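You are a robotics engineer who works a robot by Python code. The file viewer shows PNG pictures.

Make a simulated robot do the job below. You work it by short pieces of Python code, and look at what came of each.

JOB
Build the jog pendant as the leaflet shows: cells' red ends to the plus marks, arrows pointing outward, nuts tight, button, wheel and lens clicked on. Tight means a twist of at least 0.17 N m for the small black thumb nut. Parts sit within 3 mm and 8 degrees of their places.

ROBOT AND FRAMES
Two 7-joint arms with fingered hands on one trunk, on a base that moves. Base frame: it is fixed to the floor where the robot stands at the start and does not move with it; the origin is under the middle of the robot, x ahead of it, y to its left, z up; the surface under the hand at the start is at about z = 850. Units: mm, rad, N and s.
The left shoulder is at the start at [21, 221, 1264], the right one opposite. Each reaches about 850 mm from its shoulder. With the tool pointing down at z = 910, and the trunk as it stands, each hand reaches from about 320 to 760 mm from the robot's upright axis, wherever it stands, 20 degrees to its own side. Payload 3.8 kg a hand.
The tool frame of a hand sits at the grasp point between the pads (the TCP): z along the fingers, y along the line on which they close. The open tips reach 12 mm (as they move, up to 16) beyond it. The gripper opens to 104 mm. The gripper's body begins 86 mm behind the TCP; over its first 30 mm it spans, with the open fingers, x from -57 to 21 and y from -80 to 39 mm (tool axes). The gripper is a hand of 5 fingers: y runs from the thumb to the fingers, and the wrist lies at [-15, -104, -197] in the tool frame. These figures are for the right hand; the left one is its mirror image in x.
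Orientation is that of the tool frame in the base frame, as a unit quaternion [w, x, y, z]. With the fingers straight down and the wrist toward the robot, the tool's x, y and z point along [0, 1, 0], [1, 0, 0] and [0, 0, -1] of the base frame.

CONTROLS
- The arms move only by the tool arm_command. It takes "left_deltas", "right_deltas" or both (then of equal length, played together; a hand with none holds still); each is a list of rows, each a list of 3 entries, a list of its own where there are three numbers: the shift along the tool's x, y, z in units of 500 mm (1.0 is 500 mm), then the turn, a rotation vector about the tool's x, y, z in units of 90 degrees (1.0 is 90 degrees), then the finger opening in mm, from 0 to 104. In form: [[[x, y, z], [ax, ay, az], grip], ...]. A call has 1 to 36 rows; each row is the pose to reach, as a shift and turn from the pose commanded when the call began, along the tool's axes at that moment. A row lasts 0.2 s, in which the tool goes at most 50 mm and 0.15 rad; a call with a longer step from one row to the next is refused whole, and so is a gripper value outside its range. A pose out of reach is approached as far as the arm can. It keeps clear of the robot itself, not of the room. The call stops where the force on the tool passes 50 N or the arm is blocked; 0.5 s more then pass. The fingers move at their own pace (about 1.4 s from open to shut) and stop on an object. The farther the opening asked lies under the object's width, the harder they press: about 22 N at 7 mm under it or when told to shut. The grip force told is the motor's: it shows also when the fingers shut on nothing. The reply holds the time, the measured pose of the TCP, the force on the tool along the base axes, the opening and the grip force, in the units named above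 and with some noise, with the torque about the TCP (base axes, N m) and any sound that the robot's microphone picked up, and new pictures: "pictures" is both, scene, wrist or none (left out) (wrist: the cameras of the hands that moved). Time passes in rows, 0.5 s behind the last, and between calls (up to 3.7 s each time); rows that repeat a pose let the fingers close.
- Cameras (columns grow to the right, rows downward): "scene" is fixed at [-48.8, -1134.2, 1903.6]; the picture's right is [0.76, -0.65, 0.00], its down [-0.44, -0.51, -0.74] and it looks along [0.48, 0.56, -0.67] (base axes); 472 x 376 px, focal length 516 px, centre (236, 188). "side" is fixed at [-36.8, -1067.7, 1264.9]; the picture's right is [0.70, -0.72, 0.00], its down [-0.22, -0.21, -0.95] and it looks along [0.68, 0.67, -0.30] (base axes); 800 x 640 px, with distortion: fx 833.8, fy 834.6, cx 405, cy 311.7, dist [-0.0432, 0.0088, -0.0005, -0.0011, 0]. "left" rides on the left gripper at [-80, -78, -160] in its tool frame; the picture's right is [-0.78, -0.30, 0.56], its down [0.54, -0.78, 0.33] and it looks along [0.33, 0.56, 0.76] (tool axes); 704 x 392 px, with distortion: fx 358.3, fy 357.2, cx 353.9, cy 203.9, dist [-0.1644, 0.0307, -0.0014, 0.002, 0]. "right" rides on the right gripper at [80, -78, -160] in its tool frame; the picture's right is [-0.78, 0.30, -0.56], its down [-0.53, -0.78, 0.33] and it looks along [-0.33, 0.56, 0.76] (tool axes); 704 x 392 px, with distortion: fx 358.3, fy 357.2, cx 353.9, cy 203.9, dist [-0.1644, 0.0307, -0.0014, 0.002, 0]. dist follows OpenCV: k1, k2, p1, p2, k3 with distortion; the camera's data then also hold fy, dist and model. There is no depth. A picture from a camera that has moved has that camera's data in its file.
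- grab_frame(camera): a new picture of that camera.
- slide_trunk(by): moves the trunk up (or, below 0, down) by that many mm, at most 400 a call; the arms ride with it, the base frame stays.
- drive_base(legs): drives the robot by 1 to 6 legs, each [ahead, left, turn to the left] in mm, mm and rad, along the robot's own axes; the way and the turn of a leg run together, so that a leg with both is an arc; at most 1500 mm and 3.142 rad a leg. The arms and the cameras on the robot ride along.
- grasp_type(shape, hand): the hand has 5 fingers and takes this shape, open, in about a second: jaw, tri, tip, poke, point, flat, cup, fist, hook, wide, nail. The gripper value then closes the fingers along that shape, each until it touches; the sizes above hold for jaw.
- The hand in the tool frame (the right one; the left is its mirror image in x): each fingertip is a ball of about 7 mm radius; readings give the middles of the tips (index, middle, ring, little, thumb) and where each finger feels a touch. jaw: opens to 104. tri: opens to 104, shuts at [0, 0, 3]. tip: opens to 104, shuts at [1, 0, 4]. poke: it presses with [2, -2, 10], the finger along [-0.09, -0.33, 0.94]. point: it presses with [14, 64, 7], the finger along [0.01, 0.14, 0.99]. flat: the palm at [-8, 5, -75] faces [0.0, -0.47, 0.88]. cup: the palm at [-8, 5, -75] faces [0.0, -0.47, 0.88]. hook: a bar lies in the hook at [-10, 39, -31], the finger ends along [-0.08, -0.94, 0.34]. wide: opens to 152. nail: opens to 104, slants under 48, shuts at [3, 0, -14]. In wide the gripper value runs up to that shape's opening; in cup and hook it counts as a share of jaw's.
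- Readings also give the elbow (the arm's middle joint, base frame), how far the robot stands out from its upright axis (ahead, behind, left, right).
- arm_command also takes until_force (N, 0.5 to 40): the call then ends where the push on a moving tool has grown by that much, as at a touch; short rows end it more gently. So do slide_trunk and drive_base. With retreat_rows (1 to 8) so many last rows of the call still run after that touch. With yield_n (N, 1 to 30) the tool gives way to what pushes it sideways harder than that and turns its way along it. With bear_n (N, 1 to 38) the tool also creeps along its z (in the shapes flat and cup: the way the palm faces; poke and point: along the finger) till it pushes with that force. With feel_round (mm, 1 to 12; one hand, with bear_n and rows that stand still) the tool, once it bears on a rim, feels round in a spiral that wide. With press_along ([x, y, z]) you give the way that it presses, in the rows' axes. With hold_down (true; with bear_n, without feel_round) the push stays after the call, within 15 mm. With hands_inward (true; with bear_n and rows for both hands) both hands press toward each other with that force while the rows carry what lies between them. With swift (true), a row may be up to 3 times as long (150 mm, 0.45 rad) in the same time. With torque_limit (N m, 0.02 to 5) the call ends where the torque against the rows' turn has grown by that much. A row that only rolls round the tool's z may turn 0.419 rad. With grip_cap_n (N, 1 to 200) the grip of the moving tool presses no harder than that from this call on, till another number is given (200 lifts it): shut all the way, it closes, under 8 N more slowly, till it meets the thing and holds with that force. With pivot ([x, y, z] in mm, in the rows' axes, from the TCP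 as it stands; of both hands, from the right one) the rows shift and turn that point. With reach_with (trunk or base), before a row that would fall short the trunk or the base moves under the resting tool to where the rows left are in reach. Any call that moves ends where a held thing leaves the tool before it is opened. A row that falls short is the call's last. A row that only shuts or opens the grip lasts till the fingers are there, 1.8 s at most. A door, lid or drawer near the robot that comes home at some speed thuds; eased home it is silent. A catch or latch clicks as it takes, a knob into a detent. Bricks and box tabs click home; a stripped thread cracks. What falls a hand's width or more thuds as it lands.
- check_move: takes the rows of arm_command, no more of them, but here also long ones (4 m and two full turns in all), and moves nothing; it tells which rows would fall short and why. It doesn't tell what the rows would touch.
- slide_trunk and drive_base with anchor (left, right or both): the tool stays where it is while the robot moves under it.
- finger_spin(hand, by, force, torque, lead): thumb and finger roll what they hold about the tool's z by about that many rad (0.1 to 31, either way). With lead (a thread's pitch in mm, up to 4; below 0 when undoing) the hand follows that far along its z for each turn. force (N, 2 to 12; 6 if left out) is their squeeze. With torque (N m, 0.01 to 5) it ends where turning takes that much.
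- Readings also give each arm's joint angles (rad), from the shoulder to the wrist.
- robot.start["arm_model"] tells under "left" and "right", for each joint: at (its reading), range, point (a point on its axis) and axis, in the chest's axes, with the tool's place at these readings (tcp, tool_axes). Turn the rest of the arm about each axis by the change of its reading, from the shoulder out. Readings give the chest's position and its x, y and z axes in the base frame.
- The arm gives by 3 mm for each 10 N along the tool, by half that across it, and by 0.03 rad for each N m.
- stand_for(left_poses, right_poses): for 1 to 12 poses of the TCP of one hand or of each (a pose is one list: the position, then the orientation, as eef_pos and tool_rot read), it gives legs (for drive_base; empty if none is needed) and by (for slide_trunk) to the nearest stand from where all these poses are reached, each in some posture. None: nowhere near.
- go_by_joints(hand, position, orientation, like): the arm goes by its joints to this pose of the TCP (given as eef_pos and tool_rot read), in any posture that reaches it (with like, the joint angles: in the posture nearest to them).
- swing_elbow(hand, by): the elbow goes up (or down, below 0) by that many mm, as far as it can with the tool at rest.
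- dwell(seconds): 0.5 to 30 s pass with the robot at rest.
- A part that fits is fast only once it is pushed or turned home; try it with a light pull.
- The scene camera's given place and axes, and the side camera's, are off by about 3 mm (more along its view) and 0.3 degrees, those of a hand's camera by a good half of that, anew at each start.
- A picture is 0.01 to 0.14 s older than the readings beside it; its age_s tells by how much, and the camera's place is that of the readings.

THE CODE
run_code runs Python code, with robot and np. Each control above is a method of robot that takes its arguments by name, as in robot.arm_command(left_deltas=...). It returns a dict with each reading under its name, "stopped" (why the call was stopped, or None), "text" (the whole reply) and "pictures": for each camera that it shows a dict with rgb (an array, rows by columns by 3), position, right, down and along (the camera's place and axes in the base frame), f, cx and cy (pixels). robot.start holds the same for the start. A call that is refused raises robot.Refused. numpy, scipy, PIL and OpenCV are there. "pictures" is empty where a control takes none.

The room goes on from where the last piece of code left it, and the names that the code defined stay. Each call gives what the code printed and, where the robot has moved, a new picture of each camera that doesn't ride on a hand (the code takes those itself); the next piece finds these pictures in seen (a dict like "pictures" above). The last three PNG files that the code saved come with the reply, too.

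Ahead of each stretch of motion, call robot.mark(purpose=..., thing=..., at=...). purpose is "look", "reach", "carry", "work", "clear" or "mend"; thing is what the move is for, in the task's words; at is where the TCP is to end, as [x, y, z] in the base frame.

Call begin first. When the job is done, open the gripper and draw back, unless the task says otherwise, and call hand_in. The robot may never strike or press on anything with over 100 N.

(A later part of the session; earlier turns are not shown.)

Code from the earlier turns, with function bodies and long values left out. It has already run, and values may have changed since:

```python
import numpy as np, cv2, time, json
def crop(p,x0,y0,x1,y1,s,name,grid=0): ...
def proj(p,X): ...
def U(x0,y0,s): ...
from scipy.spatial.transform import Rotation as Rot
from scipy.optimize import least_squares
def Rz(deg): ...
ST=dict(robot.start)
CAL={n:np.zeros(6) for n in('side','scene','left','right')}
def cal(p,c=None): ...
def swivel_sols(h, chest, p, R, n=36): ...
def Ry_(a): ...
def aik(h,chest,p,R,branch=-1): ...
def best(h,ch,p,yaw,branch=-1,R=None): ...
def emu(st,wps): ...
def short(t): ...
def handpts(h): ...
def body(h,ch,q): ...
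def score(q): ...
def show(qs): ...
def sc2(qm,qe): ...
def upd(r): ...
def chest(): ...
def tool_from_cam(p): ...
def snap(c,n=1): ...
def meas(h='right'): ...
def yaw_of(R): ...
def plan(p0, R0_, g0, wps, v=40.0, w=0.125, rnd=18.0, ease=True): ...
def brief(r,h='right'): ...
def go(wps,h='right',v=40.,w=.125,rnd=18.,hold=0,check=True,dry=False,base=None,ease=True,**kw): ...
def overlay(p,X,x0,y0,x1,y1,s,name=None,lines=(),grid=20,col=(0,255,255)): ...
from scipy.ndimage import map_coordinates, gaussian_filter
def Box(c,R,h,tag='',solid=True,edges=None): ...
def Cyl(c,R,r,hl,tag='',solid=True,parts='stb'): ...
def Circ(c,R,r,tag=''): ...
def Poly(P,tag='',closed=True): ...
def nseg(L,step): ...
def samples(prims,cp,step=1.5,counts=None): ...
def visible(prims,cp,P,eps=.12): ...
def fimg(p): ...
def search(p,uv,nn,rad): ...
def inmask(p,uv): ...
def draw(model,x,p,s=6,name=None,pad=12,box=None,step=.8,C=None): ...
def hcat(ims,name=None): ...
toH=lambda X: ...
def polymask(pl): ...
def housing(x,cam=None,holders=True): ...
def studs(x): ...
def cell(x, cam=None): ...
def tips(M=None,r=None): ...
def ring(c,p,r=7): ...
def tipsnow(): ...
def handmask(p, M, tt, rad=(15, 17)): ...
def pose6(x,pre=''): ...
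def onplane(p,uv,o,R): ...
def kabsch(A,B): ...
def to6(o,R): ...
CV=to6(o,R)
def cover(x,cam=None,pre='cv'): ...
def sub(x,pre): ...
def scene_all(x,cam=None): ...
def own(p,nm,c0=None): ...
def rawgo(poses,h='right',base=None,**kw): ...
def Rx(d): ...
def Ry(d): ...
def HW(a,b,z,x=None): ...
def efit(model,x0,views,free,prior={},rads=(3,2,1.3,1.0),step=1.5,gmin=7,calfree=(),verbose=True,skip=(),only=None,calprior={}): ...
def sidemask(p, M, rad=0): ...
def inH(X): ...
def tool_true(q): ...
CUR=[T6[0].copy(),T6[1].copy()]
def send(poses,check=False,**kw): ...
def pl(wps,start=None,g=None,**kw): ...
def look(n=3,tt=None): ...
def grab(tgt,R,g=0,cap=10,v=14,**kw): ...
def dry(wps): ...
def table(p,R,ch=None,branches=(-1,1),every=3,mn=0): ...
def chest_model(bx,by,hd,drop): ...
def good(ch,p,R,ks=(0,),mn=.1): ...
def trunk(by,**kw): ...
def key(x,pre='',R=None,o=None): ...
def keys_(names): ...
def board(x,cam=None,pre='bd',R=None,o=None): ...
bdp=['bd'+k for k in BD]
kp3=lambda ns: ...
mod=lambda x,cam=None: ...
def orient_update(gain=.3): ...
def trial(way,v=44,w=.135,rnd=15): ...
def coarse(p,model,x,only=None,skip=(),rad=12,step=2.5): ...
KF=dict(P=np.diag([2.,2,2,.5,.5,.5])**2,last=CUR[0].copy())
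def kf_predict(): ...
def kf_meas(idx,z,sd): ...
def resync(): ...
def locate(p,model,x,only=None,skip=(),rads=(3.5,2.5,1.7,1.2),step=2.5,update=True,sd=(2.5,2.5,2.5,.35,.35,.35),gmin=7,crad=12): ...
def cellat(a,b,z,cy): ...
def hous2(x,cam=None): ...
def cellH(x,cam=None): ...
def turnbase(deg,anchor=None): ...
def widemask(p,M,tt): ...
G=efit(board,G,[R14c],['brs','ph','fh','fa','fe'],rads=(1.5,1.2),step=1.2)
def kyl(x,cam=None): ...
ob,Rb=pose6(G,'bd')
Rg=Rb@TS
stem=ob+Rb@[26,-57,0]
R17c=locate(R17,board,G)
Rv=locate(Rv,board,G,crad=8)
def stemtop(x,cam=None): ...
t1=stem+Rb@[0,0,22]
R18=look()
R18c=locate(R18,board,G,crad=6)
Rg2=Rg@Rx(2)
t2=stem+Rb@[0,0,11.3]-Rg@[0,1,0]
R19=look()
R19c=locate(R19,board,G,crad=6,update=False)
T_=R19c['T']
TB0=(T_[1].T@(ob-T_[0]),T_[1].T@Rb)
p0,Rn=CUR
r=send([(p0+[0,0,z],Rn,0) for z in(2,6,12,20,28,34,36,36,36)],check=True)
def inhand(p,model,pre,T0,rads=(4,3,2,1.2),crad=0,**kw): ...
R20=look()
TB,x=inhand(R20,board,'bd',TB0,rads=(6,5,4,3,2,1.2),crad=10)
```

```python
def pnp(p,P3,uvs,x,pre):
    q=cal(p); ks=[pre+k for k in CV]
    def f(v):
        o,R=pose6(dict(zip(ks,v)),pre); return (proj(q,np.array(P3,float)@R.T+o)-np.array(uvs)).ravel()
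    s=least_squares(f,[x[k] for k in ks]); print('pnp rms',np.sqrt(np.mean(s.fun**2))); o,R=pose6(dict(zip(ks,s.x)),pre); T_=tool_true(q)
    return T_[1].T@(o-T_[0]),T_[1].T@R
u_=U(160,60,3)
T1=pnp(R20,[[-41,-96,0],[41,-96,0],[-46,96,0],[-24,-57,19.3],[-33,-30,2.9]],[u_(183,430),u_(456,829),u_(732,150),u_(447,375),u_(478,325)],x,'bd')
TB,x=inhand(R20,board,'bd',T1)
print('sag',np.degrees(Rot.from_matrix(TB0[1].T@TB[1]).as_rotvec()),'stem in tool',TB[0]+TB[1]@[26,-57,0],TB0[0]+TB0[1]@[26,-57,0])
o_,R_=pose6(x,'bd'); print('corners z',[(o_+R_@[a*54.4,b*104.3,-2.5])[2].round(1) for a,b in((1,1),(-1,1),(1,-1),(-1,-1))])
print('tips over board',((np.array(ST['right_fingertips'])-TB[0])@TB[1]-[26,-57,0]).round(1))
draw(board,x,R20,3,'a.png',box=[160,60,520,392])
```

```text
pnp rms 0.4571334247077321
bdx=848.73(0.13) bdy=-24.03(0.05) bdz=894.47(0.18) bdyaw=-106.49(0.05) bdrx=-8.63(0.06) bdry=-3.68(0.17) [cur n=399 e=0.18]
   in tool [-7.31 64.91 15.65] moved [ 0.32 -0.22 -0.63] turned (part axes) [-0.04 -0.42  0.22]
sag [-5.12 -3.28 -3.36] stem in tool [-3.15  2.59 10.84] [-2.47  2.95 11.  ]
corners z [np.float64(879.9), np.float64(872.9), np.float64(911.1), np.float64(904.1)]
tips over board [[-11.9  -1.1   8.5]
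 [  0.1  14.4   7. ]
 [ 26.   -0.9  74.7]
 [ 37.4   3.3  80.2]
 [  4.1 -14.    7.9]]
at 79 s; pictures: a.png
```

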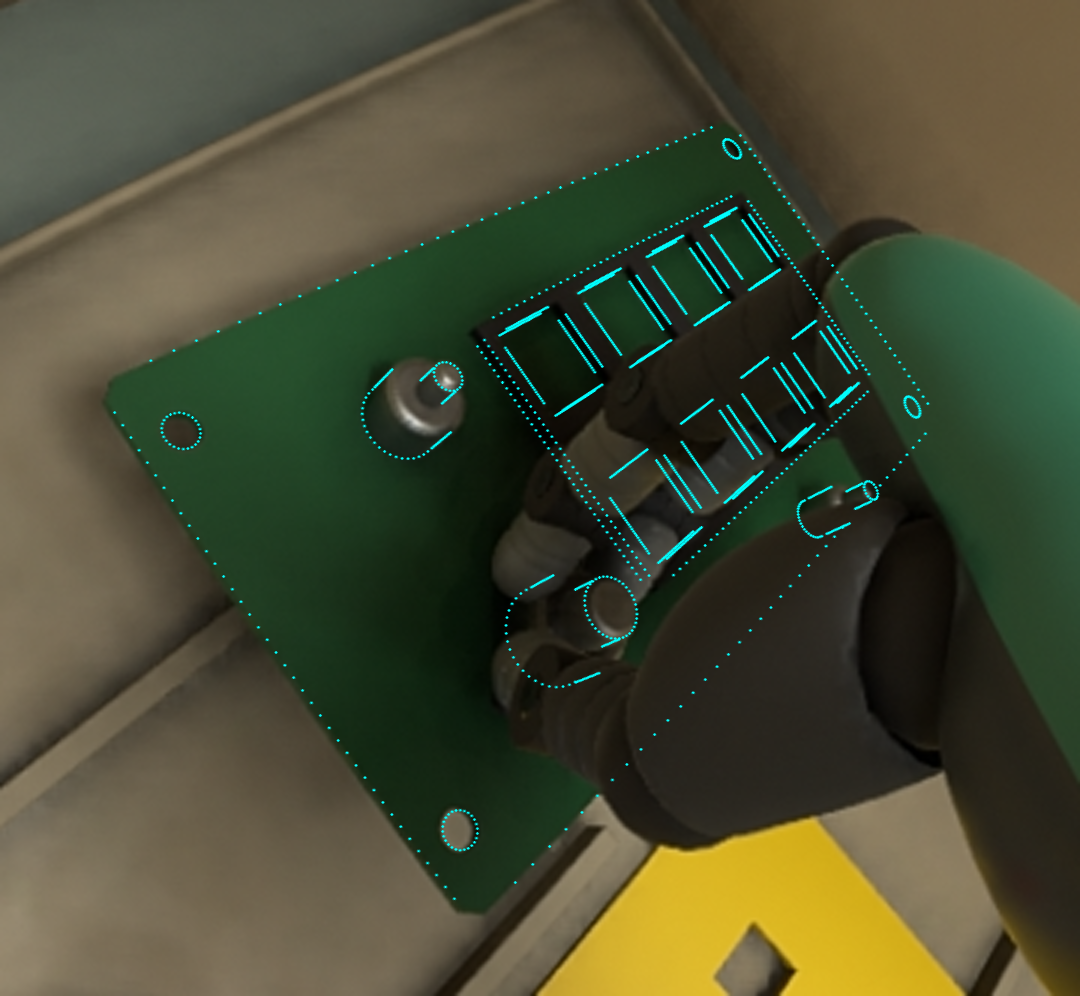

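```python
def toolfor(T,o,R):
    Rt=R@T[1].T; return np.array(o)-Rt@T[0],Rt
RH=Rz(G['hy'])
hov,Rp=toolfor(TB,HW(0,0,912),RH); print(hov,yaw_of(Rp),Rp[:,2])
table(hov,Rp,branches=(-1,))
way=[toolfor(TB,[830,-35,918],Rz(-104))+(0,),toolfor(TB,[760,-150,945],Rz(-90))+(0,),toolfor(TB,HW(12,25,940),Rz(-36))+(0,),toolfor(TB,HW(0,0,928),RH)+(0,),(hov,Rp,0)]
ps=pl(way,v=28,w=.09,rnd=25); print(len(ps),dry(ps+[(hov-[0,0,36],Rp)]))
```

```text
[ 493.64 -598.3   922.64] 87.44354499341122 [-0.01  0.08 -1.  ]
 br -1 sw 84 m 0.04 [ 1.8   2.2  -1.4   1.29  2.26 -1.96 -1.78] elbow [ 227. -549. 1063.]
 br -1 sw 96 m 0.13 [ 1.58  2.23 -1.38  1.29  2.4  -1.88 -1.87] elbow [ 226. -546. 1097.]
 br -1 sw 108 m 0.20 [ 1.37  2.25 -1.38  1.29  2.55 -1.8  -1.96] elbow [ 230. -539. 1129.]
 br -1 sw 120 m 0.16 [ 1.17  2.28 -1.39  1.29  2.7  -1.74 -2.07] elbow [ 240. -530. 1160.]
 br -1 sw 132 m 0.01 [ 0.97  2.3  -1.4   1.29  2.85 -1.7  -2.18] elbow [ 256. -517. 1187.]
 br -1 sw 180 m 0.07 [ 0.21  2.37 -1.5   1.29 -2.79 -1.72 -2.65] elbow [ 359. -454. 1241.]
 br -1 sw 192 m 0.19 [ 0.03  2.37 -1.54  1.29 -2.64 -1.77 -2.76] elbow [ 388. -438. 1237.]
 br -1 sw 204 m 0.14 [-0.16  2.38 -1.57  1.29 -2.49 -1.83 -2.86] elbow [ 417. -423. 1227.]
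 br -1 sw 216 m 0.05 [ 2.8   0.77  1.54  1.29 -2.34 -1.91 -2.96] elbow [ 444. -410. 1210.]
 br -1 sw 216 m 0.05 [-0.34  2.37 -1.61  1.29 -2.34 -1.91 -2.96] elbow [ 444. -410. 1210.]
26 every row is in reach
at 79 s; pictures: scene, side
```

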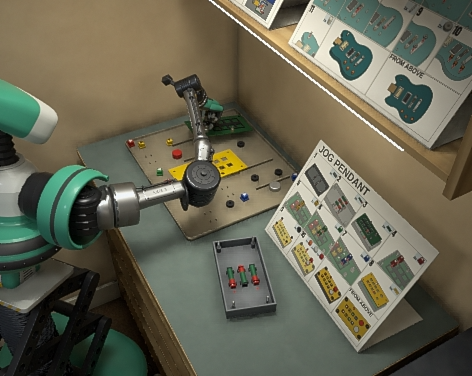

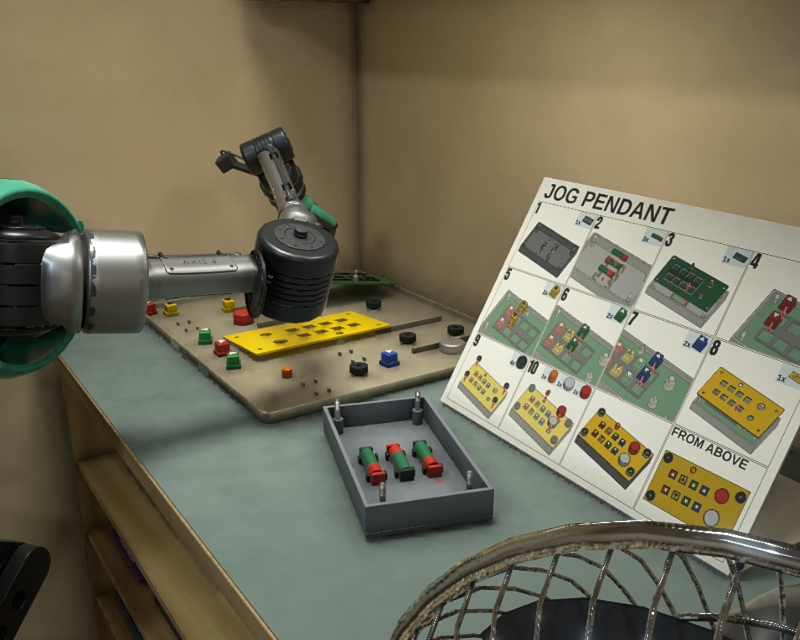

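```python
r=send(pl([toolfor(TB,[832,-32,916],Rz(-105))+(0,),toolfor(TB,[745,-75,925],Rz(-92))+(0,)],v=24,w=.08,rnd=15),check=True); resync()
r=turnbase(-21)
r=trunk(130); KF['last']=CUR[0].copy(); print(r['right_fingertips'],r.get('right_touch'))
R21=look(); R21['mask']=widemask(R21,CUR,ST['right_fingertips'])
TBp=TB; TB,x=inhand(R21,board,'bd',TB,rads=(5,4,3,2,1.2))
draw(board,x,R21,2,'a.png',box=[0,0,704,392])
```

```text
t 81.5 stopped: None | pos [679.9, -95.4, 933.9] F [-0.1, -0.8, -1.3] T [0.0, 0.08, -0.02] w 11.3 gf 20.3 | q [1.47, 1.299, -0.962, 2.14, 1.115, -1.326, 0.822] elbow [461.7, -458.9, 1034.1]
   > right_touch: [[4.0, 6.9, 2.7], [-9.4, 12.3, 4.4], -, -, [-0.9, -7.4, 2.7]]
   > right joints allow a turn about the tool's z of: [2.443, -3.491]
   aim [682.72 -97.8  935.64] cam-aim [-0.56  2.66 -0.64] eef-aim [-2.82  2.4  -1.74] turn [ 0.15 -0.19 -0.17] 8 rows; tips [7.9, 7.9, 2.9] [0.0, -11.0, 1.9]
t 83.2 stopped: None | pos [641.0, -311.1, 935.2] F [0.1, 1.0, -1.3] T [0.02, 0.08, 0.01] w 11.1 gf 19.8 | q [1.47, 1.299, -0.962, 2.142, 1.115, -1.328, 0.822] elbow [308.1, -572.5, 1030.4]
   > right_touch: [[4.3, 5.9, 4.1], [-8.8, 12.0, 4.1], -, -, [-1.3, -7.0, 3.0]]
   base [77.3, -94.2, 0.097] chest [ 121.8  -91.5 1062.9] turn [ 0.07 -0.3  -0.09] left [257.4, 121.5, 563.1] [0.8, 0.1, 0.2] [593.0, 385.0, 342.0, 569.0]
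t 85.4 stopped: None | pos [640.9, -309.3, 1063.6] F [-0.9, 0.2, -2.0] T [0.01, 0.08, 0.02] w 11.0 gf 20.1 | q [0.993, 1.038, -0.614, 1.972, 0.934, -1.438, 0.67] elbow [300.6, -538.6, 1112.7]
   > right_touch: [[4.4, 6.7, 2.9], [-7.1, 13.4, 4.0], -, -, [-2.2, -7.7, 2.8]]
   chest [74.3, -96.1, 1200.4] travel [-272.0, 184.0] cam-exp [ 1.02  0.13 -1.44] eef-exp [-0.49  2.02 -1.46] | left [256.1, 121.7, 692.0] [-0.946, 0.246, -0.044, 2.283, -0.033, -0.834, 1.721] [0.3, 0.0, -0.7]
[[8.2, 7.8, 3.0], [-7.7, 17.2, 3.9], [-24.7, -4.7, -64.9], [-36.7, -6.0, -70.7], [-1.1, -11.0, 2.5]] [[4.4, 6.7, 2.9], [-7.1, 13.4, 4.0], None, None, [-2.2, -7.7, 2.8]]
bdx=707.59(0.11) bdy=-307.19(0.04) bdz=1052.74(0.14) bdyaw=-108.53(0.03) bdrx=-0.34(0.06) bdry=-0.78(0.14) [cur n=552 e=0.14]
   in tool [-2.96 64.95 16.48] moved [4.35 0.04 0.83] turned (part axes) [-0.36 -0.82  4.38]
at 85 s; pictures: scene, side, a.png
```

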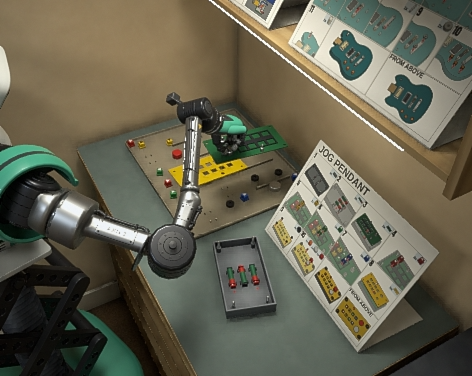

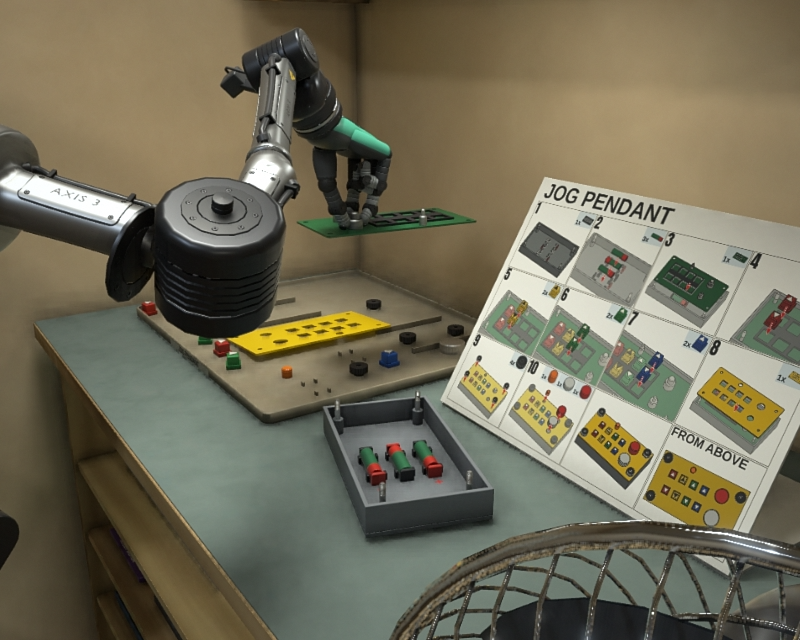

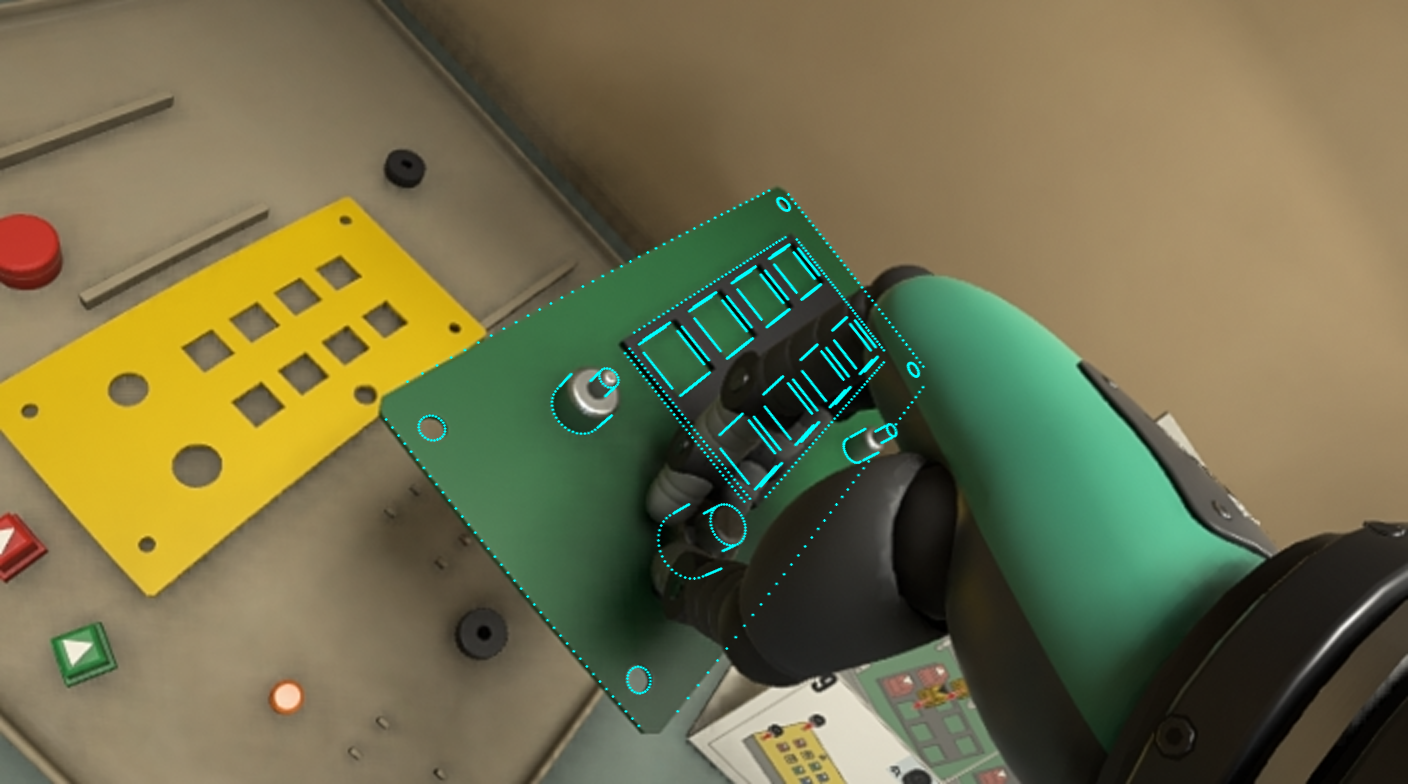

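```python
way=[toolfor(TB,HW(22,50,965),Rz(-44))+(0,),toolfor(TB,HW(0,0,928),RH)+(0,),toolfor(TB,HW(0,0,911),RH)+(0,)]
r=send(pl(way,v=28,w=.09,rnd=20),check=True,); resync(); print(r['right_fingertips'])
def both(x,cam=None): return board(x)+housing(x,holders=False)
def measure_plate(model,pre,T0,side=True,rads=(4,3,2,1.2),hm=None):
    hm=hm or (lambda x,cam=None:housing(x,holders=False))
    p=look(); p['mask']=widemask(p,CUR,ST['right_fingertips']); s=snap('side',4); s['mask']=sidemask(s,CUR)
    T1,x=inhand(p,lambda x,cam=None:model(x),pre,T0,rads=rads,verbose=False)
    occ=lambda x_,cam=None:hm(x_)+[dict(b,tag='occ') for b in model(x) if b['solid']]
    q=locate(p,occ,G,skip=('occ',),crad=8); T_=q['T']
    x.update({pre+k:float(v) for k,v in to6(T_[0]+T_[1]@T1[0],T_[1]@T1[1]).items()})
    mm=lambda x,cam=None:model(x)+hm(x)
    x,C=efit(mm,x,[q]+([s] if side else []),[pre+k for k in CV],rads=(1.7,1.2),step=2,calfree=(q['name'],),calprior={q['name']:(np.zeros(6),[2.5,2.5,2.5,.35,.35,.35])})
    CAL[q['name']]=C[q['name']]; q=cal(q); T_=tool_true(q); q['T']=T_; CUR[0]=T_[0].copy(); KF['last']=CUR[0].copy()
    o_,R_=pose6(x,pre); T1=(T_[1].T@(o_-T_[0]),T_[1].T@R_)
    print('   plate in housing',inH(o_),'turn',np.degrees(Rot.from_matrix(RH.T@R_).as_rotvec()))
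    print('   holes off studs',[(inH(o_+R_@[a,b,0])-[a,b,0]).round(1).tolist() for a,b in studs(G)])
    return T1,x,q,s,mm
TB,xb,q,s,mm=measure_plate(board,'bd',TB)
hcat([draw(mm,xb,q,2,box=[100,40,560,392]),draw(mm,xb,s,4)],'a.png')
```

```text
t 89.2 stopped: None | pos [493.0, -597.6, 921.1] F [0.4, -0.7, -2.5] T [-0.12, 0.03, 0.01] w 11.9 gf 20.6 | q [0.62, 1.52, -0.749, 1.148, 2.342, -1.543, -1.84] elbow [199.5, -597.7, 1179.4]
   > right_touch: [[2.8, 5.4, 2.8], [-8.7, 13.0, 2.7], -, -, [-1.9, -5.6, 3.5]]
   > right joints allow a turn about the tool's z of: [1.92, -1.396]
   aim [ 493.07 -598.11  921.66] cam-aim [ 0.4   1.94 -1.34] eef-aim [-0.07  0.51 -0.56] turn [ 0.26 -0.29  0.2 ] 17 rows; tips [8.6, 6.5, 2.9] [-0.3, -9.7, 1.3]
[[8.6, 6.5, 2.9], [-10.4, 16.3, 2.3], [-24.7, -4.7, -64.9], [-36.7, -6.0, -70.7], [-0.3, -9.7, 1.3]]
   in tool [-2.32 61.24 10.79] moved [ 0.65 -3.71 -5.69] turned (part axes) [-2.12 -0.    0.29]
 [v19 n=172 e=0.15]
   cal v19 [ 0.98  1.71  1.12  0.02  0.19 -0.28] sd [0.83 0.87 0.52 0.23 0.24 0.11]
   true-aim [ 2.6 -0.4 -0.5] turn [-0.01 -0.31  0.14]
bdx=505.15(0.13) bdy=-536.59(0.17) bdz=915.34(0.15) bdyaw=-30.08(0.09) bdrx=-1.79(0.07) bdry=-0.59(0.18) [v19 n=454 e=0.27] [side n=565 e=0.26]
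   cal v19 [ 1.24  2.58  1.06  0.26  0.12 -0.28] sd [0.41 0.42 0.14 0.09 0.1  0.08]
   plate in housing [  3.22  -2.56 915.34] turn [-1.79 -0.6   0.73]
   holes off studs [[2.0, -2.0, 912.8], [2.0, -3.2, 911.9], [4.4, -2.0, 918.8], [4.4, -3.0, 917.9]]
at 89 s; pictures: scene, side, a.png
```

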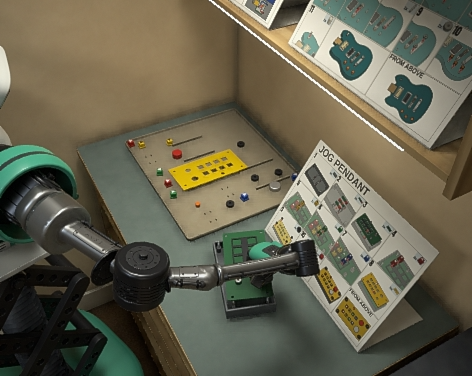

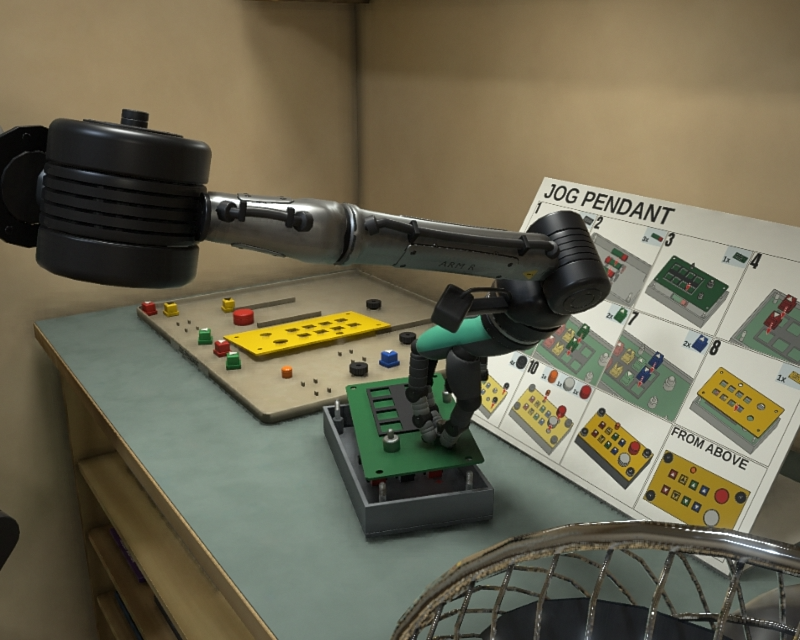

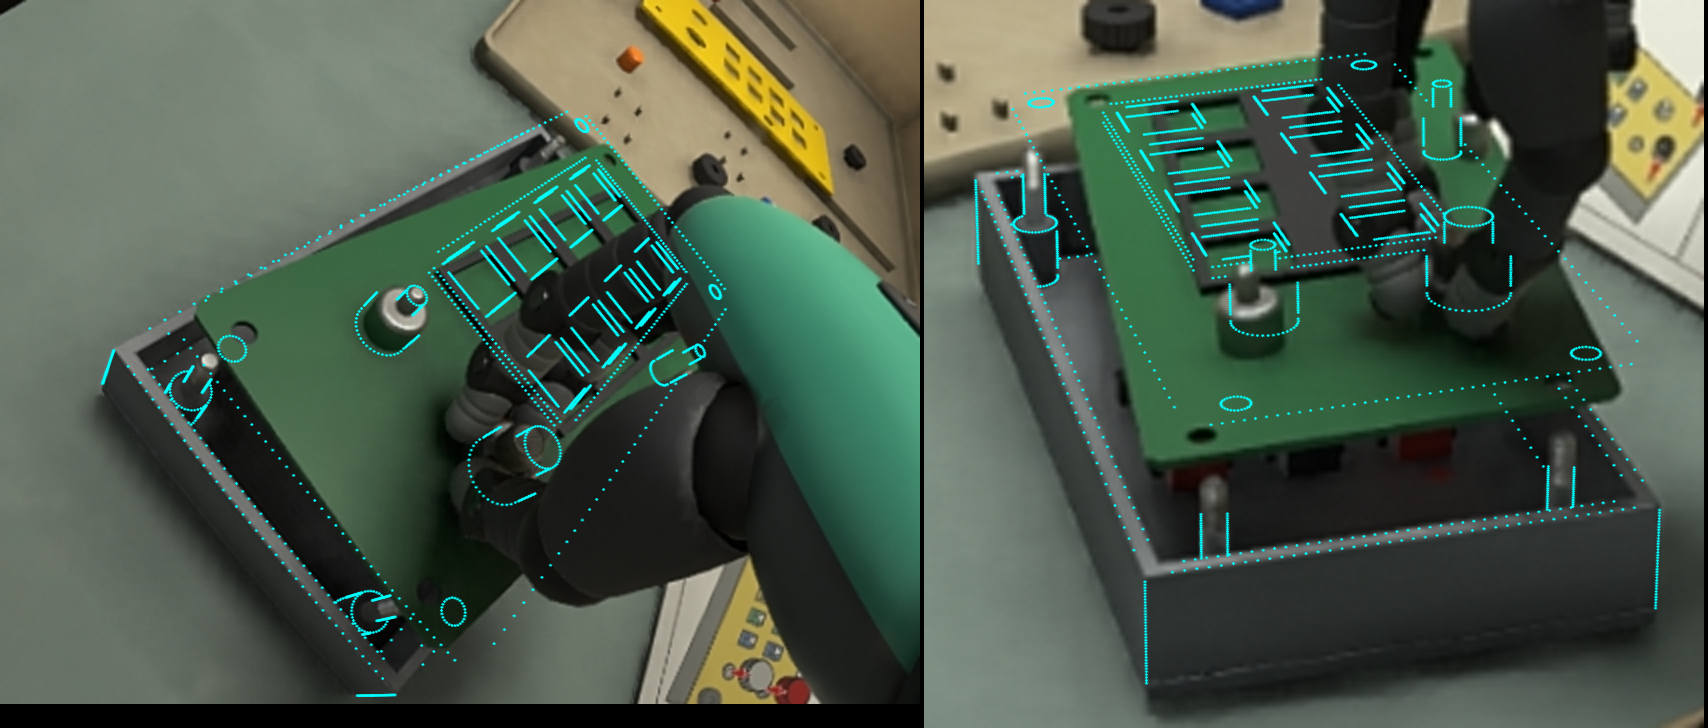

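```python
def escore(q,model,x,step=3,only=None):
    pr=model(x,q); P,T,I,cn=samples(pr,q['position'],step); uv=proj(q,P); d=proj(q,P+.2*T)-uv; nn=np.c_[-d[:,1],d[:,0]]/(np.linalg.norm(d,axis=1)+1e-9)[:,None]
    use=np.array([only is None or b['tag'] in only for b in pr]); ok=use[I]&inmask(q,uv); ok[ok]=visible(pr,q['position'],P[ok]); uv,nn=uv[ok],nn[ok]
    if 'gx' not in q: im=gaussian_filter(fimg(q),(1.3,1.3,0)); q['gx']=np.gradient(im,axis=1); q['gy']=np.gradient(im,axis=0)
    u=uv[:,0].round().astype(int); v=uv[:,1].round().astype(int)
    return np.minimum(np.linalg.norm(q['gx'][v,u]*nn[:,:1]+q['gy'][v,u]*nn[:,1:],axis=1),8).mean()
def scan(p,model,pre,T0,pivot,yaws=np.arange(-12,12.1,.75),tilts=(0,)):
    q=cal(p); T_=tool_true(q); best=(-1,)
    for t1_ in tilts:
      for t2_ in tilts:
        for yw in yaws:
            R1=T0[1]@Rz(yw)@Rx(t1_)@Ry(t2_); T1=(T0[0]+(T0[1]-R1)@np.array(pivot,float),R1)
            x=dict(G); x.update({pre+k:float(v) for k,v in to6(T_[0]+T_[1]@T1[0],T_[1]@T1[1]).items()}); s_=escore(q,model,x)
            if s_>best[0]: best=(s_,yw,t1_,t2_,T1)
    print('   scan',np.round(best[:4],2)); return best[4]
def measure_plate(model,pre,T0,pivot,side=True,rads=(4,3,2,1.2),hm=None,yaws=np.arange(-12,12.1,.75),tilts=(0,)):
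    hm=hm or (lambda x,cam=None:housing(x,holders=False))
    p=look(); p['mask']=widemask(p,CUR,ST['right_fingertips']); s=snap('side',4); s['mask']=sidemask(s,CUR)
    T1,x=inhand(p,model,pre,scan(p,model,pre,T0,pivot,yaws,tilts),rads=rads,verbose=False)
    occ=lambda x_,cam=None:hm(x_)+[dict(b,tag='occ') for b in model(x) if b['solid']]
    q=locate(p,occ,G,skip=('occ',),crad=6); T_=q['T']
    x.update({pre+k:float(v) for k,v in to6(T_[0]+T_[1]@T1[0],T_[1]@T1[1]).items()})
    mm=lambda x,cam=None:model(x)+hm(x)
    x,C=efit(mm,x,[q]+([s] if side else []),[pre+k for k in CV],rads=(1.7,1.2),step=2,calfree=(q['name'],),calprior={q['name']:(np.zeros(6),[2.5,2.5,2.5,.35,.35,.35])})
    CAL[q['name']]=C[q['name']]; q=cal(q); T_=tool_true(q); q['T']=T_; CUR[0]=T_[0].copy(); KF['last']=CUR[0].copy()
    o_,R_=pose6(x,pre); T1=(CUR[1].T@(o_-CUR[0]),CUR[1].T@R_)   # against the tracked pose, for planning
    print('   plate in housing',inH(o_),'turn',np.degrees(Rot.from_matrix(RH.T@R_).as_rotvec()))
    print('   holes off studs',[(inH(o_+R_@[a,b,0])-[a,b,0]).round(1).tolist() for a,b in studs(G)])
    return T1,x,q,s,mm
o21,R21_=pose6(x,'bd'); T21=tool_true(cal(R21)); TB=(T21[1].T@(o21-T21[0]),T21[1].T@R21_)
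TB,xb,q,s,mm=measure_plate(board,'bd',TB,[26,-57,8])
hcat([draw(mm,xb,q,2,box=[100,40,560,392]),draw(mm,xb,s,4)],'a.png')
```

```text
scan [ 5.63 -4.5   0.    0.  ]
   in tool [-9.15 64.97 18.52] moved [-1.27  0.15  2.15] turned (part axes) [-0.31 -0.93 -0.13]
 [v20 n=255 e=0.16]
   cal v20 [-0.78  0.55 -0.41  0.18  0.22 -0.18] sd [0.57 0.48 0.24 0.1  0.14 0.1 ]
   true-aim [-0.08 -0.12  0.25] turn [ 0.17 -0.25  0.14]
bdx=513.07(0.10) bdy=-533.03(0.11) bdz=908.70(0.09) bdyaw=-35.79(0.06) bdrx=0.66(0.04) bdry=-4.01(0.12) [v20 n=640 e=0.24] [side n=798 e=0.19]
   cal v20 [-1.88  0.16 -0.74  0.12  0.52 -0.31] sd [0.33 0.32 0.11 0.07 0.07 0.07]
   plate in housing [  8.19   4.55 908.7 ] turn [ 0.49 -4.03 -4.94]
   holes off studs [[16.1, 0.2, 913.0], [16.7, 8.2, 906.6], [-0.3, 1.4, 910.5], [0.2, 8.5, 904.7]]
at 89 s; pictures: a.png
```

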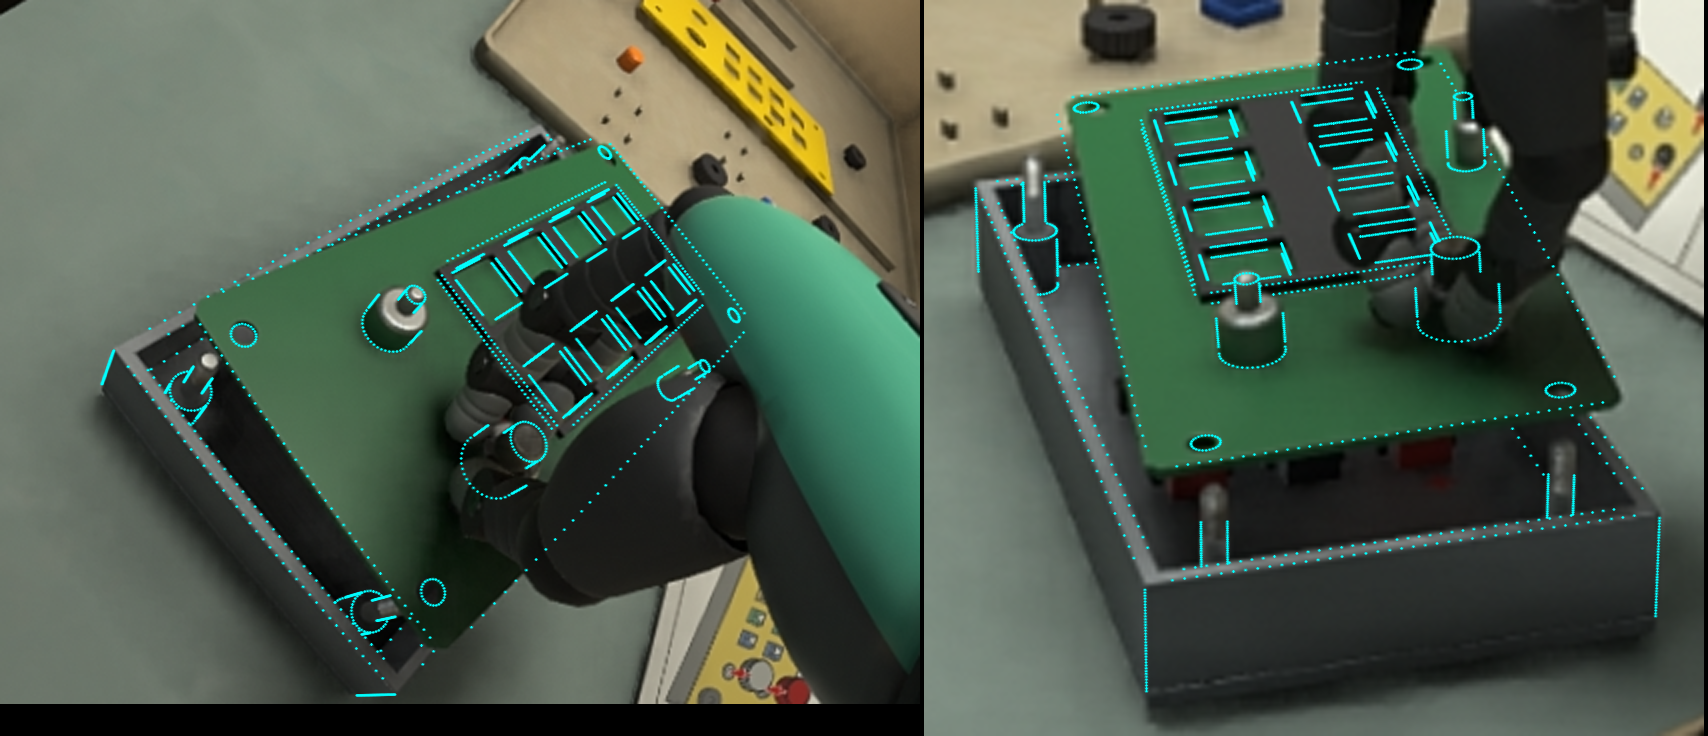

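```python
crop(q,170,90,480,380,4,'a.png',20); crop(s,335,365,495,510,7,'b.png',10)
```

```text
at 89 s; pictures: a.png, b.png
```

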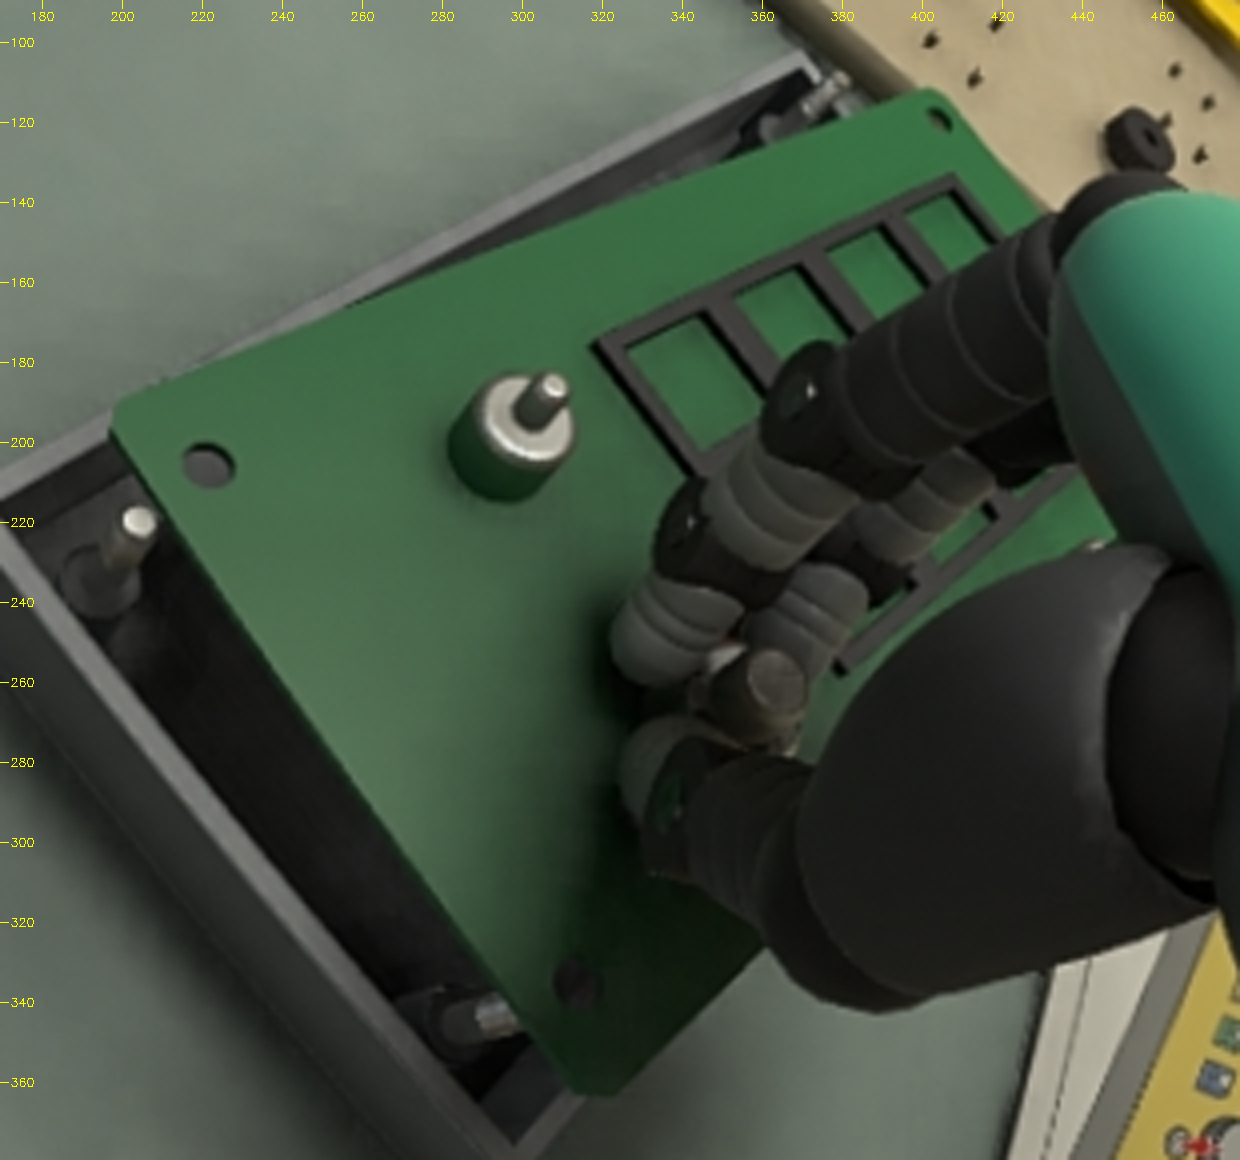

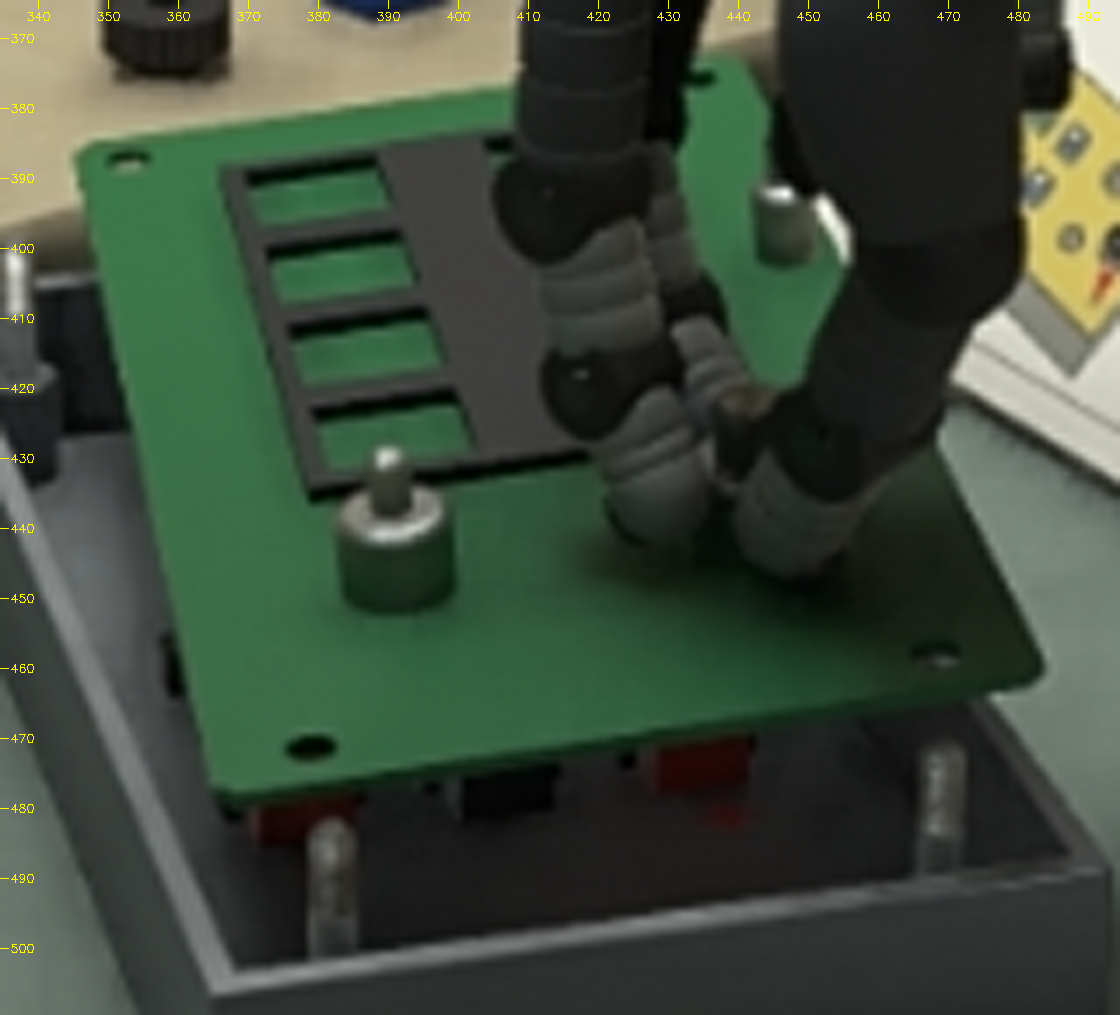

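```python
uh=U(170,90,4); us=U(335,365,7)
obsH=[([-41,-96,0],uh(208,465)),([41,-96,0],uh(576,984)),([-46,96,0],uh(939,119)),([-24,-57,19.3],uh(553,385)),([26,-57,19.3],uh(775,678)),([-33,-30,2.9],uh(598,337)),([-33,82,2.9],uh(953,173))]
obsS=[([-41,-96,0],us(311,747)),([41,-96,0],us(937,654)),([-46,96,0],us(128,160)),([46,96,0],us(697,78)),([-24,-57,19.3],us(389,450)),([-33,82,2.9],us(218,166)),([-33,-30,2.9],us(306,487))]
occ=lambda x_,cam=None:housing(x_,holders=False)+[dict(b,tag='occ') for b in board(xb) if b['solid']]
CAL[q['name']]=np.array([-.78,.55,-.41,.18,.22,-.18]); q=cal(q)
def f(v):
    o,R=pose6(dict(zip(bdp,v)),'bd')
    return np.concatenate([proj(p_,o+R@np.array(P_,float))-uv for p_,ob_ in((q,obsH),(s,obsS)) for P_,uv in ob_])
so=least_squares(f,[xb[k] for k in bdp]); print(so.x,so.fun.reshape(-1,2).round(1).tolist())
xb.update(zip(bdp,so.x))
xb,C=efit(mm,xb,[q,s],bdp,rads=(1.7,1.2),step=2,calfree=(q['name'],),calprior={q['name']:(np.zeros(6),[2.5,2.5,2.5,.35,.35,.35])})
CAL[q['name']]=C[q['name']]; q=cal(q)
def report(x,pre):
    o_,R_=pose6(x,pre); print('   plate in housing',inH(o_),'turn',np.degrees(Rot.from_matrix(RH.T@R_).as_rotvec()))
    print('   holes off studs',[(inH(o_+R_@[a,b,0])-[a,b,0]).round(1).tolist() for a,b in studs(G)]); return o_,R_
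o_,R_=report(xb,'bd'); T_=tool_true(q); print(T_[1].T@(o_+R_@[26,-57,0]-T_[0]))
hcat([draw(mm,xb,q,2,box=[100,40,560,392]),draw(mm,xb,s,4)],'a.png')
```

```text
[ 514.16 -534.04  908.91  -37.16    0.52   -4.99] [[-0.2, -0.4], [0.9, -0.4], [0.4, -0.1], [-0.2, 0.2], [0.0, 1.0], [-0.8, -0.3], [0.1, -0.9], [-0.0, -0.2], [-0.4, -0.5], [0.6, 0.1], [0.3, 0.5], [-0.2, 1.1], [0.4, 0.2], [0.2, -0.0]]
bdx=513.78(0.08) bdy=-533.91(0.08) bdz=908.98(0.08) bdyaw=-37.01(0.04) bdrx=0.77(0.04) bdry=-4.97(0.11) [v20 n=734 e=0.21] [side n=887 e=0.17]
   cal v20 [-2.12 -0.39 -0.74  0.04  0.55 -0.49] sd [0.3  0.29 0.1  0.06 0.07 0.06]
   plate in housing [  9.26   4.17 908.98] turn [ 0.5  -5.01 -6.15]
   holes off studs [[19.0, -1.3, 914.2], [19.9, 8.5, 906.3], [-1.4, 0.3, 911.3], [-0.6, 9.1, 904.1]]
[-4.48  2.42 10.76]
at 89 s; pictures: a.png
```

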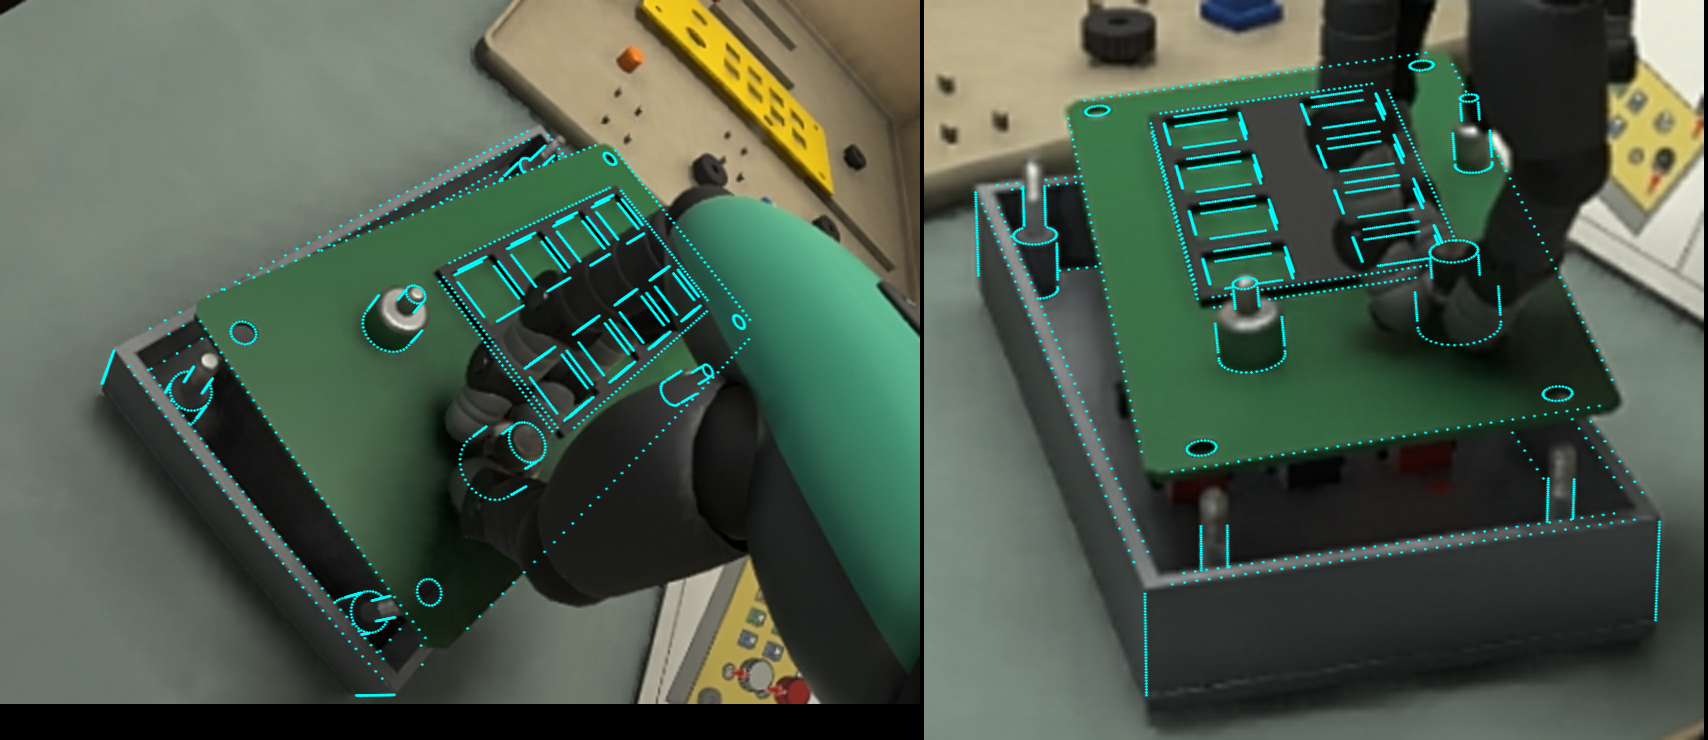

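```python
CUR[0]=T_[0].copy(); KF['last']=CUR[0].copy(); TB=(CUR[1].T@(o_-CUR[0]),CUR[1].T@R_); TBc=(T_[1].T@(o_-T_[0]),T_[1].T@R_)
pt,Rt=toolfor(TB,HW(0,0,903),RH); print(pt-CUR[0])
r=send(pl([(pt+[0,0,3],Rt,0),(pt,Rt,0)],v=7,w=.035,rnd=1.5),check=True); print(r['right_fingertips'])
TB,xb,q,s,mm=measure_plate(board,'bd',TBc,[26,-57,8],yaws=np.arange(-5,5.1,1),tilts=(-3,-1.5,0,1.5,3))
hcat([draw(mm,xb,q,3,box=[160,80,480,392]),draw(mm,xb,s,5)],'a.png')
```

```text
[-2.19 -0.81 -7.26]
t 90.7 stopped: None | pos [489.5, -599.1, 915.3] F [1.0, 0.0, -1.8] T [-0.11, 0.0, 0.0] w 11.9 gf 20.1 | q [0.744, 1.356, -0.724, 0.976, 2.157, -1.766, -1.852] elbow [227.8, -584.9, 1146.6]
   > right_touch: [[4.5, 5.3, 2.3], [-9.2, 13.3, 3.1], -, -, [-1.8, -6.4, 2.4]]
   > right joints allow a turn about the tool's z of: [2.094, -0.349]
   aim [ 493.27 -598.74  913.73] cam-aim [-4.31 -0.19  1.53] eef-aim [-3.77 -0.36  1.57] turn [-0.14 -0.11 -0.11] 6 rows; tips [8.6, 6.5, 2.9] [-0.3, -9.7, 1.3]
[[8.6, 6.5, 2.9], [-10.4, 16.3, 2.3], [-24.7, -4.7, -64.9], [-36.7, -6.0, -70.7], [-0.3, -9.7, 1.3]]
   scan [7.6 0.  0.  0. ]
   in tool [-11.16  64.17  18.12] moved [-0.29 -0.15  0.13] turned (part axes) [-0.06 -0.52 -0.2 ]
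 [v21 n=156 e=0.13]
   cal v21 [ 0.04 -0.33  0.44 -0.11  0.05 -0.05] sd [0.83 1.02 0.51 0.27 0.23 0.12]
   true-aim [ 0.32  0.27 -0.17] turn [-0.08 -0.09 -0.04]
bdx=504.35(0.07) bdy=-532.74(0.07) bdz=902.41(0.06) bdyaw=-31.34(0.05) bdrx=-0.51(0.03) bdry=-0.52(0.09) [v21 n=600 e=0.16] [side n=950 e=0.18]
   cal v21 [-0.74 -1.26  0.35 -0.33  0.25 -0.14] sd [0.35 0.41 0.11 0.1  0.08 0.07]
   plate in housing [  0.56   0.34 902.41] turn [-0.52 -0.52 -0.51]
   holes off studs [[1.4, -0.1, 902.0], [1.4, 0.7, 901.1], [-0.3, -0.0, 903.6], [-0.3, 0.7, 902.9]]
at 91 s; pictures: scene, side, a.png
```

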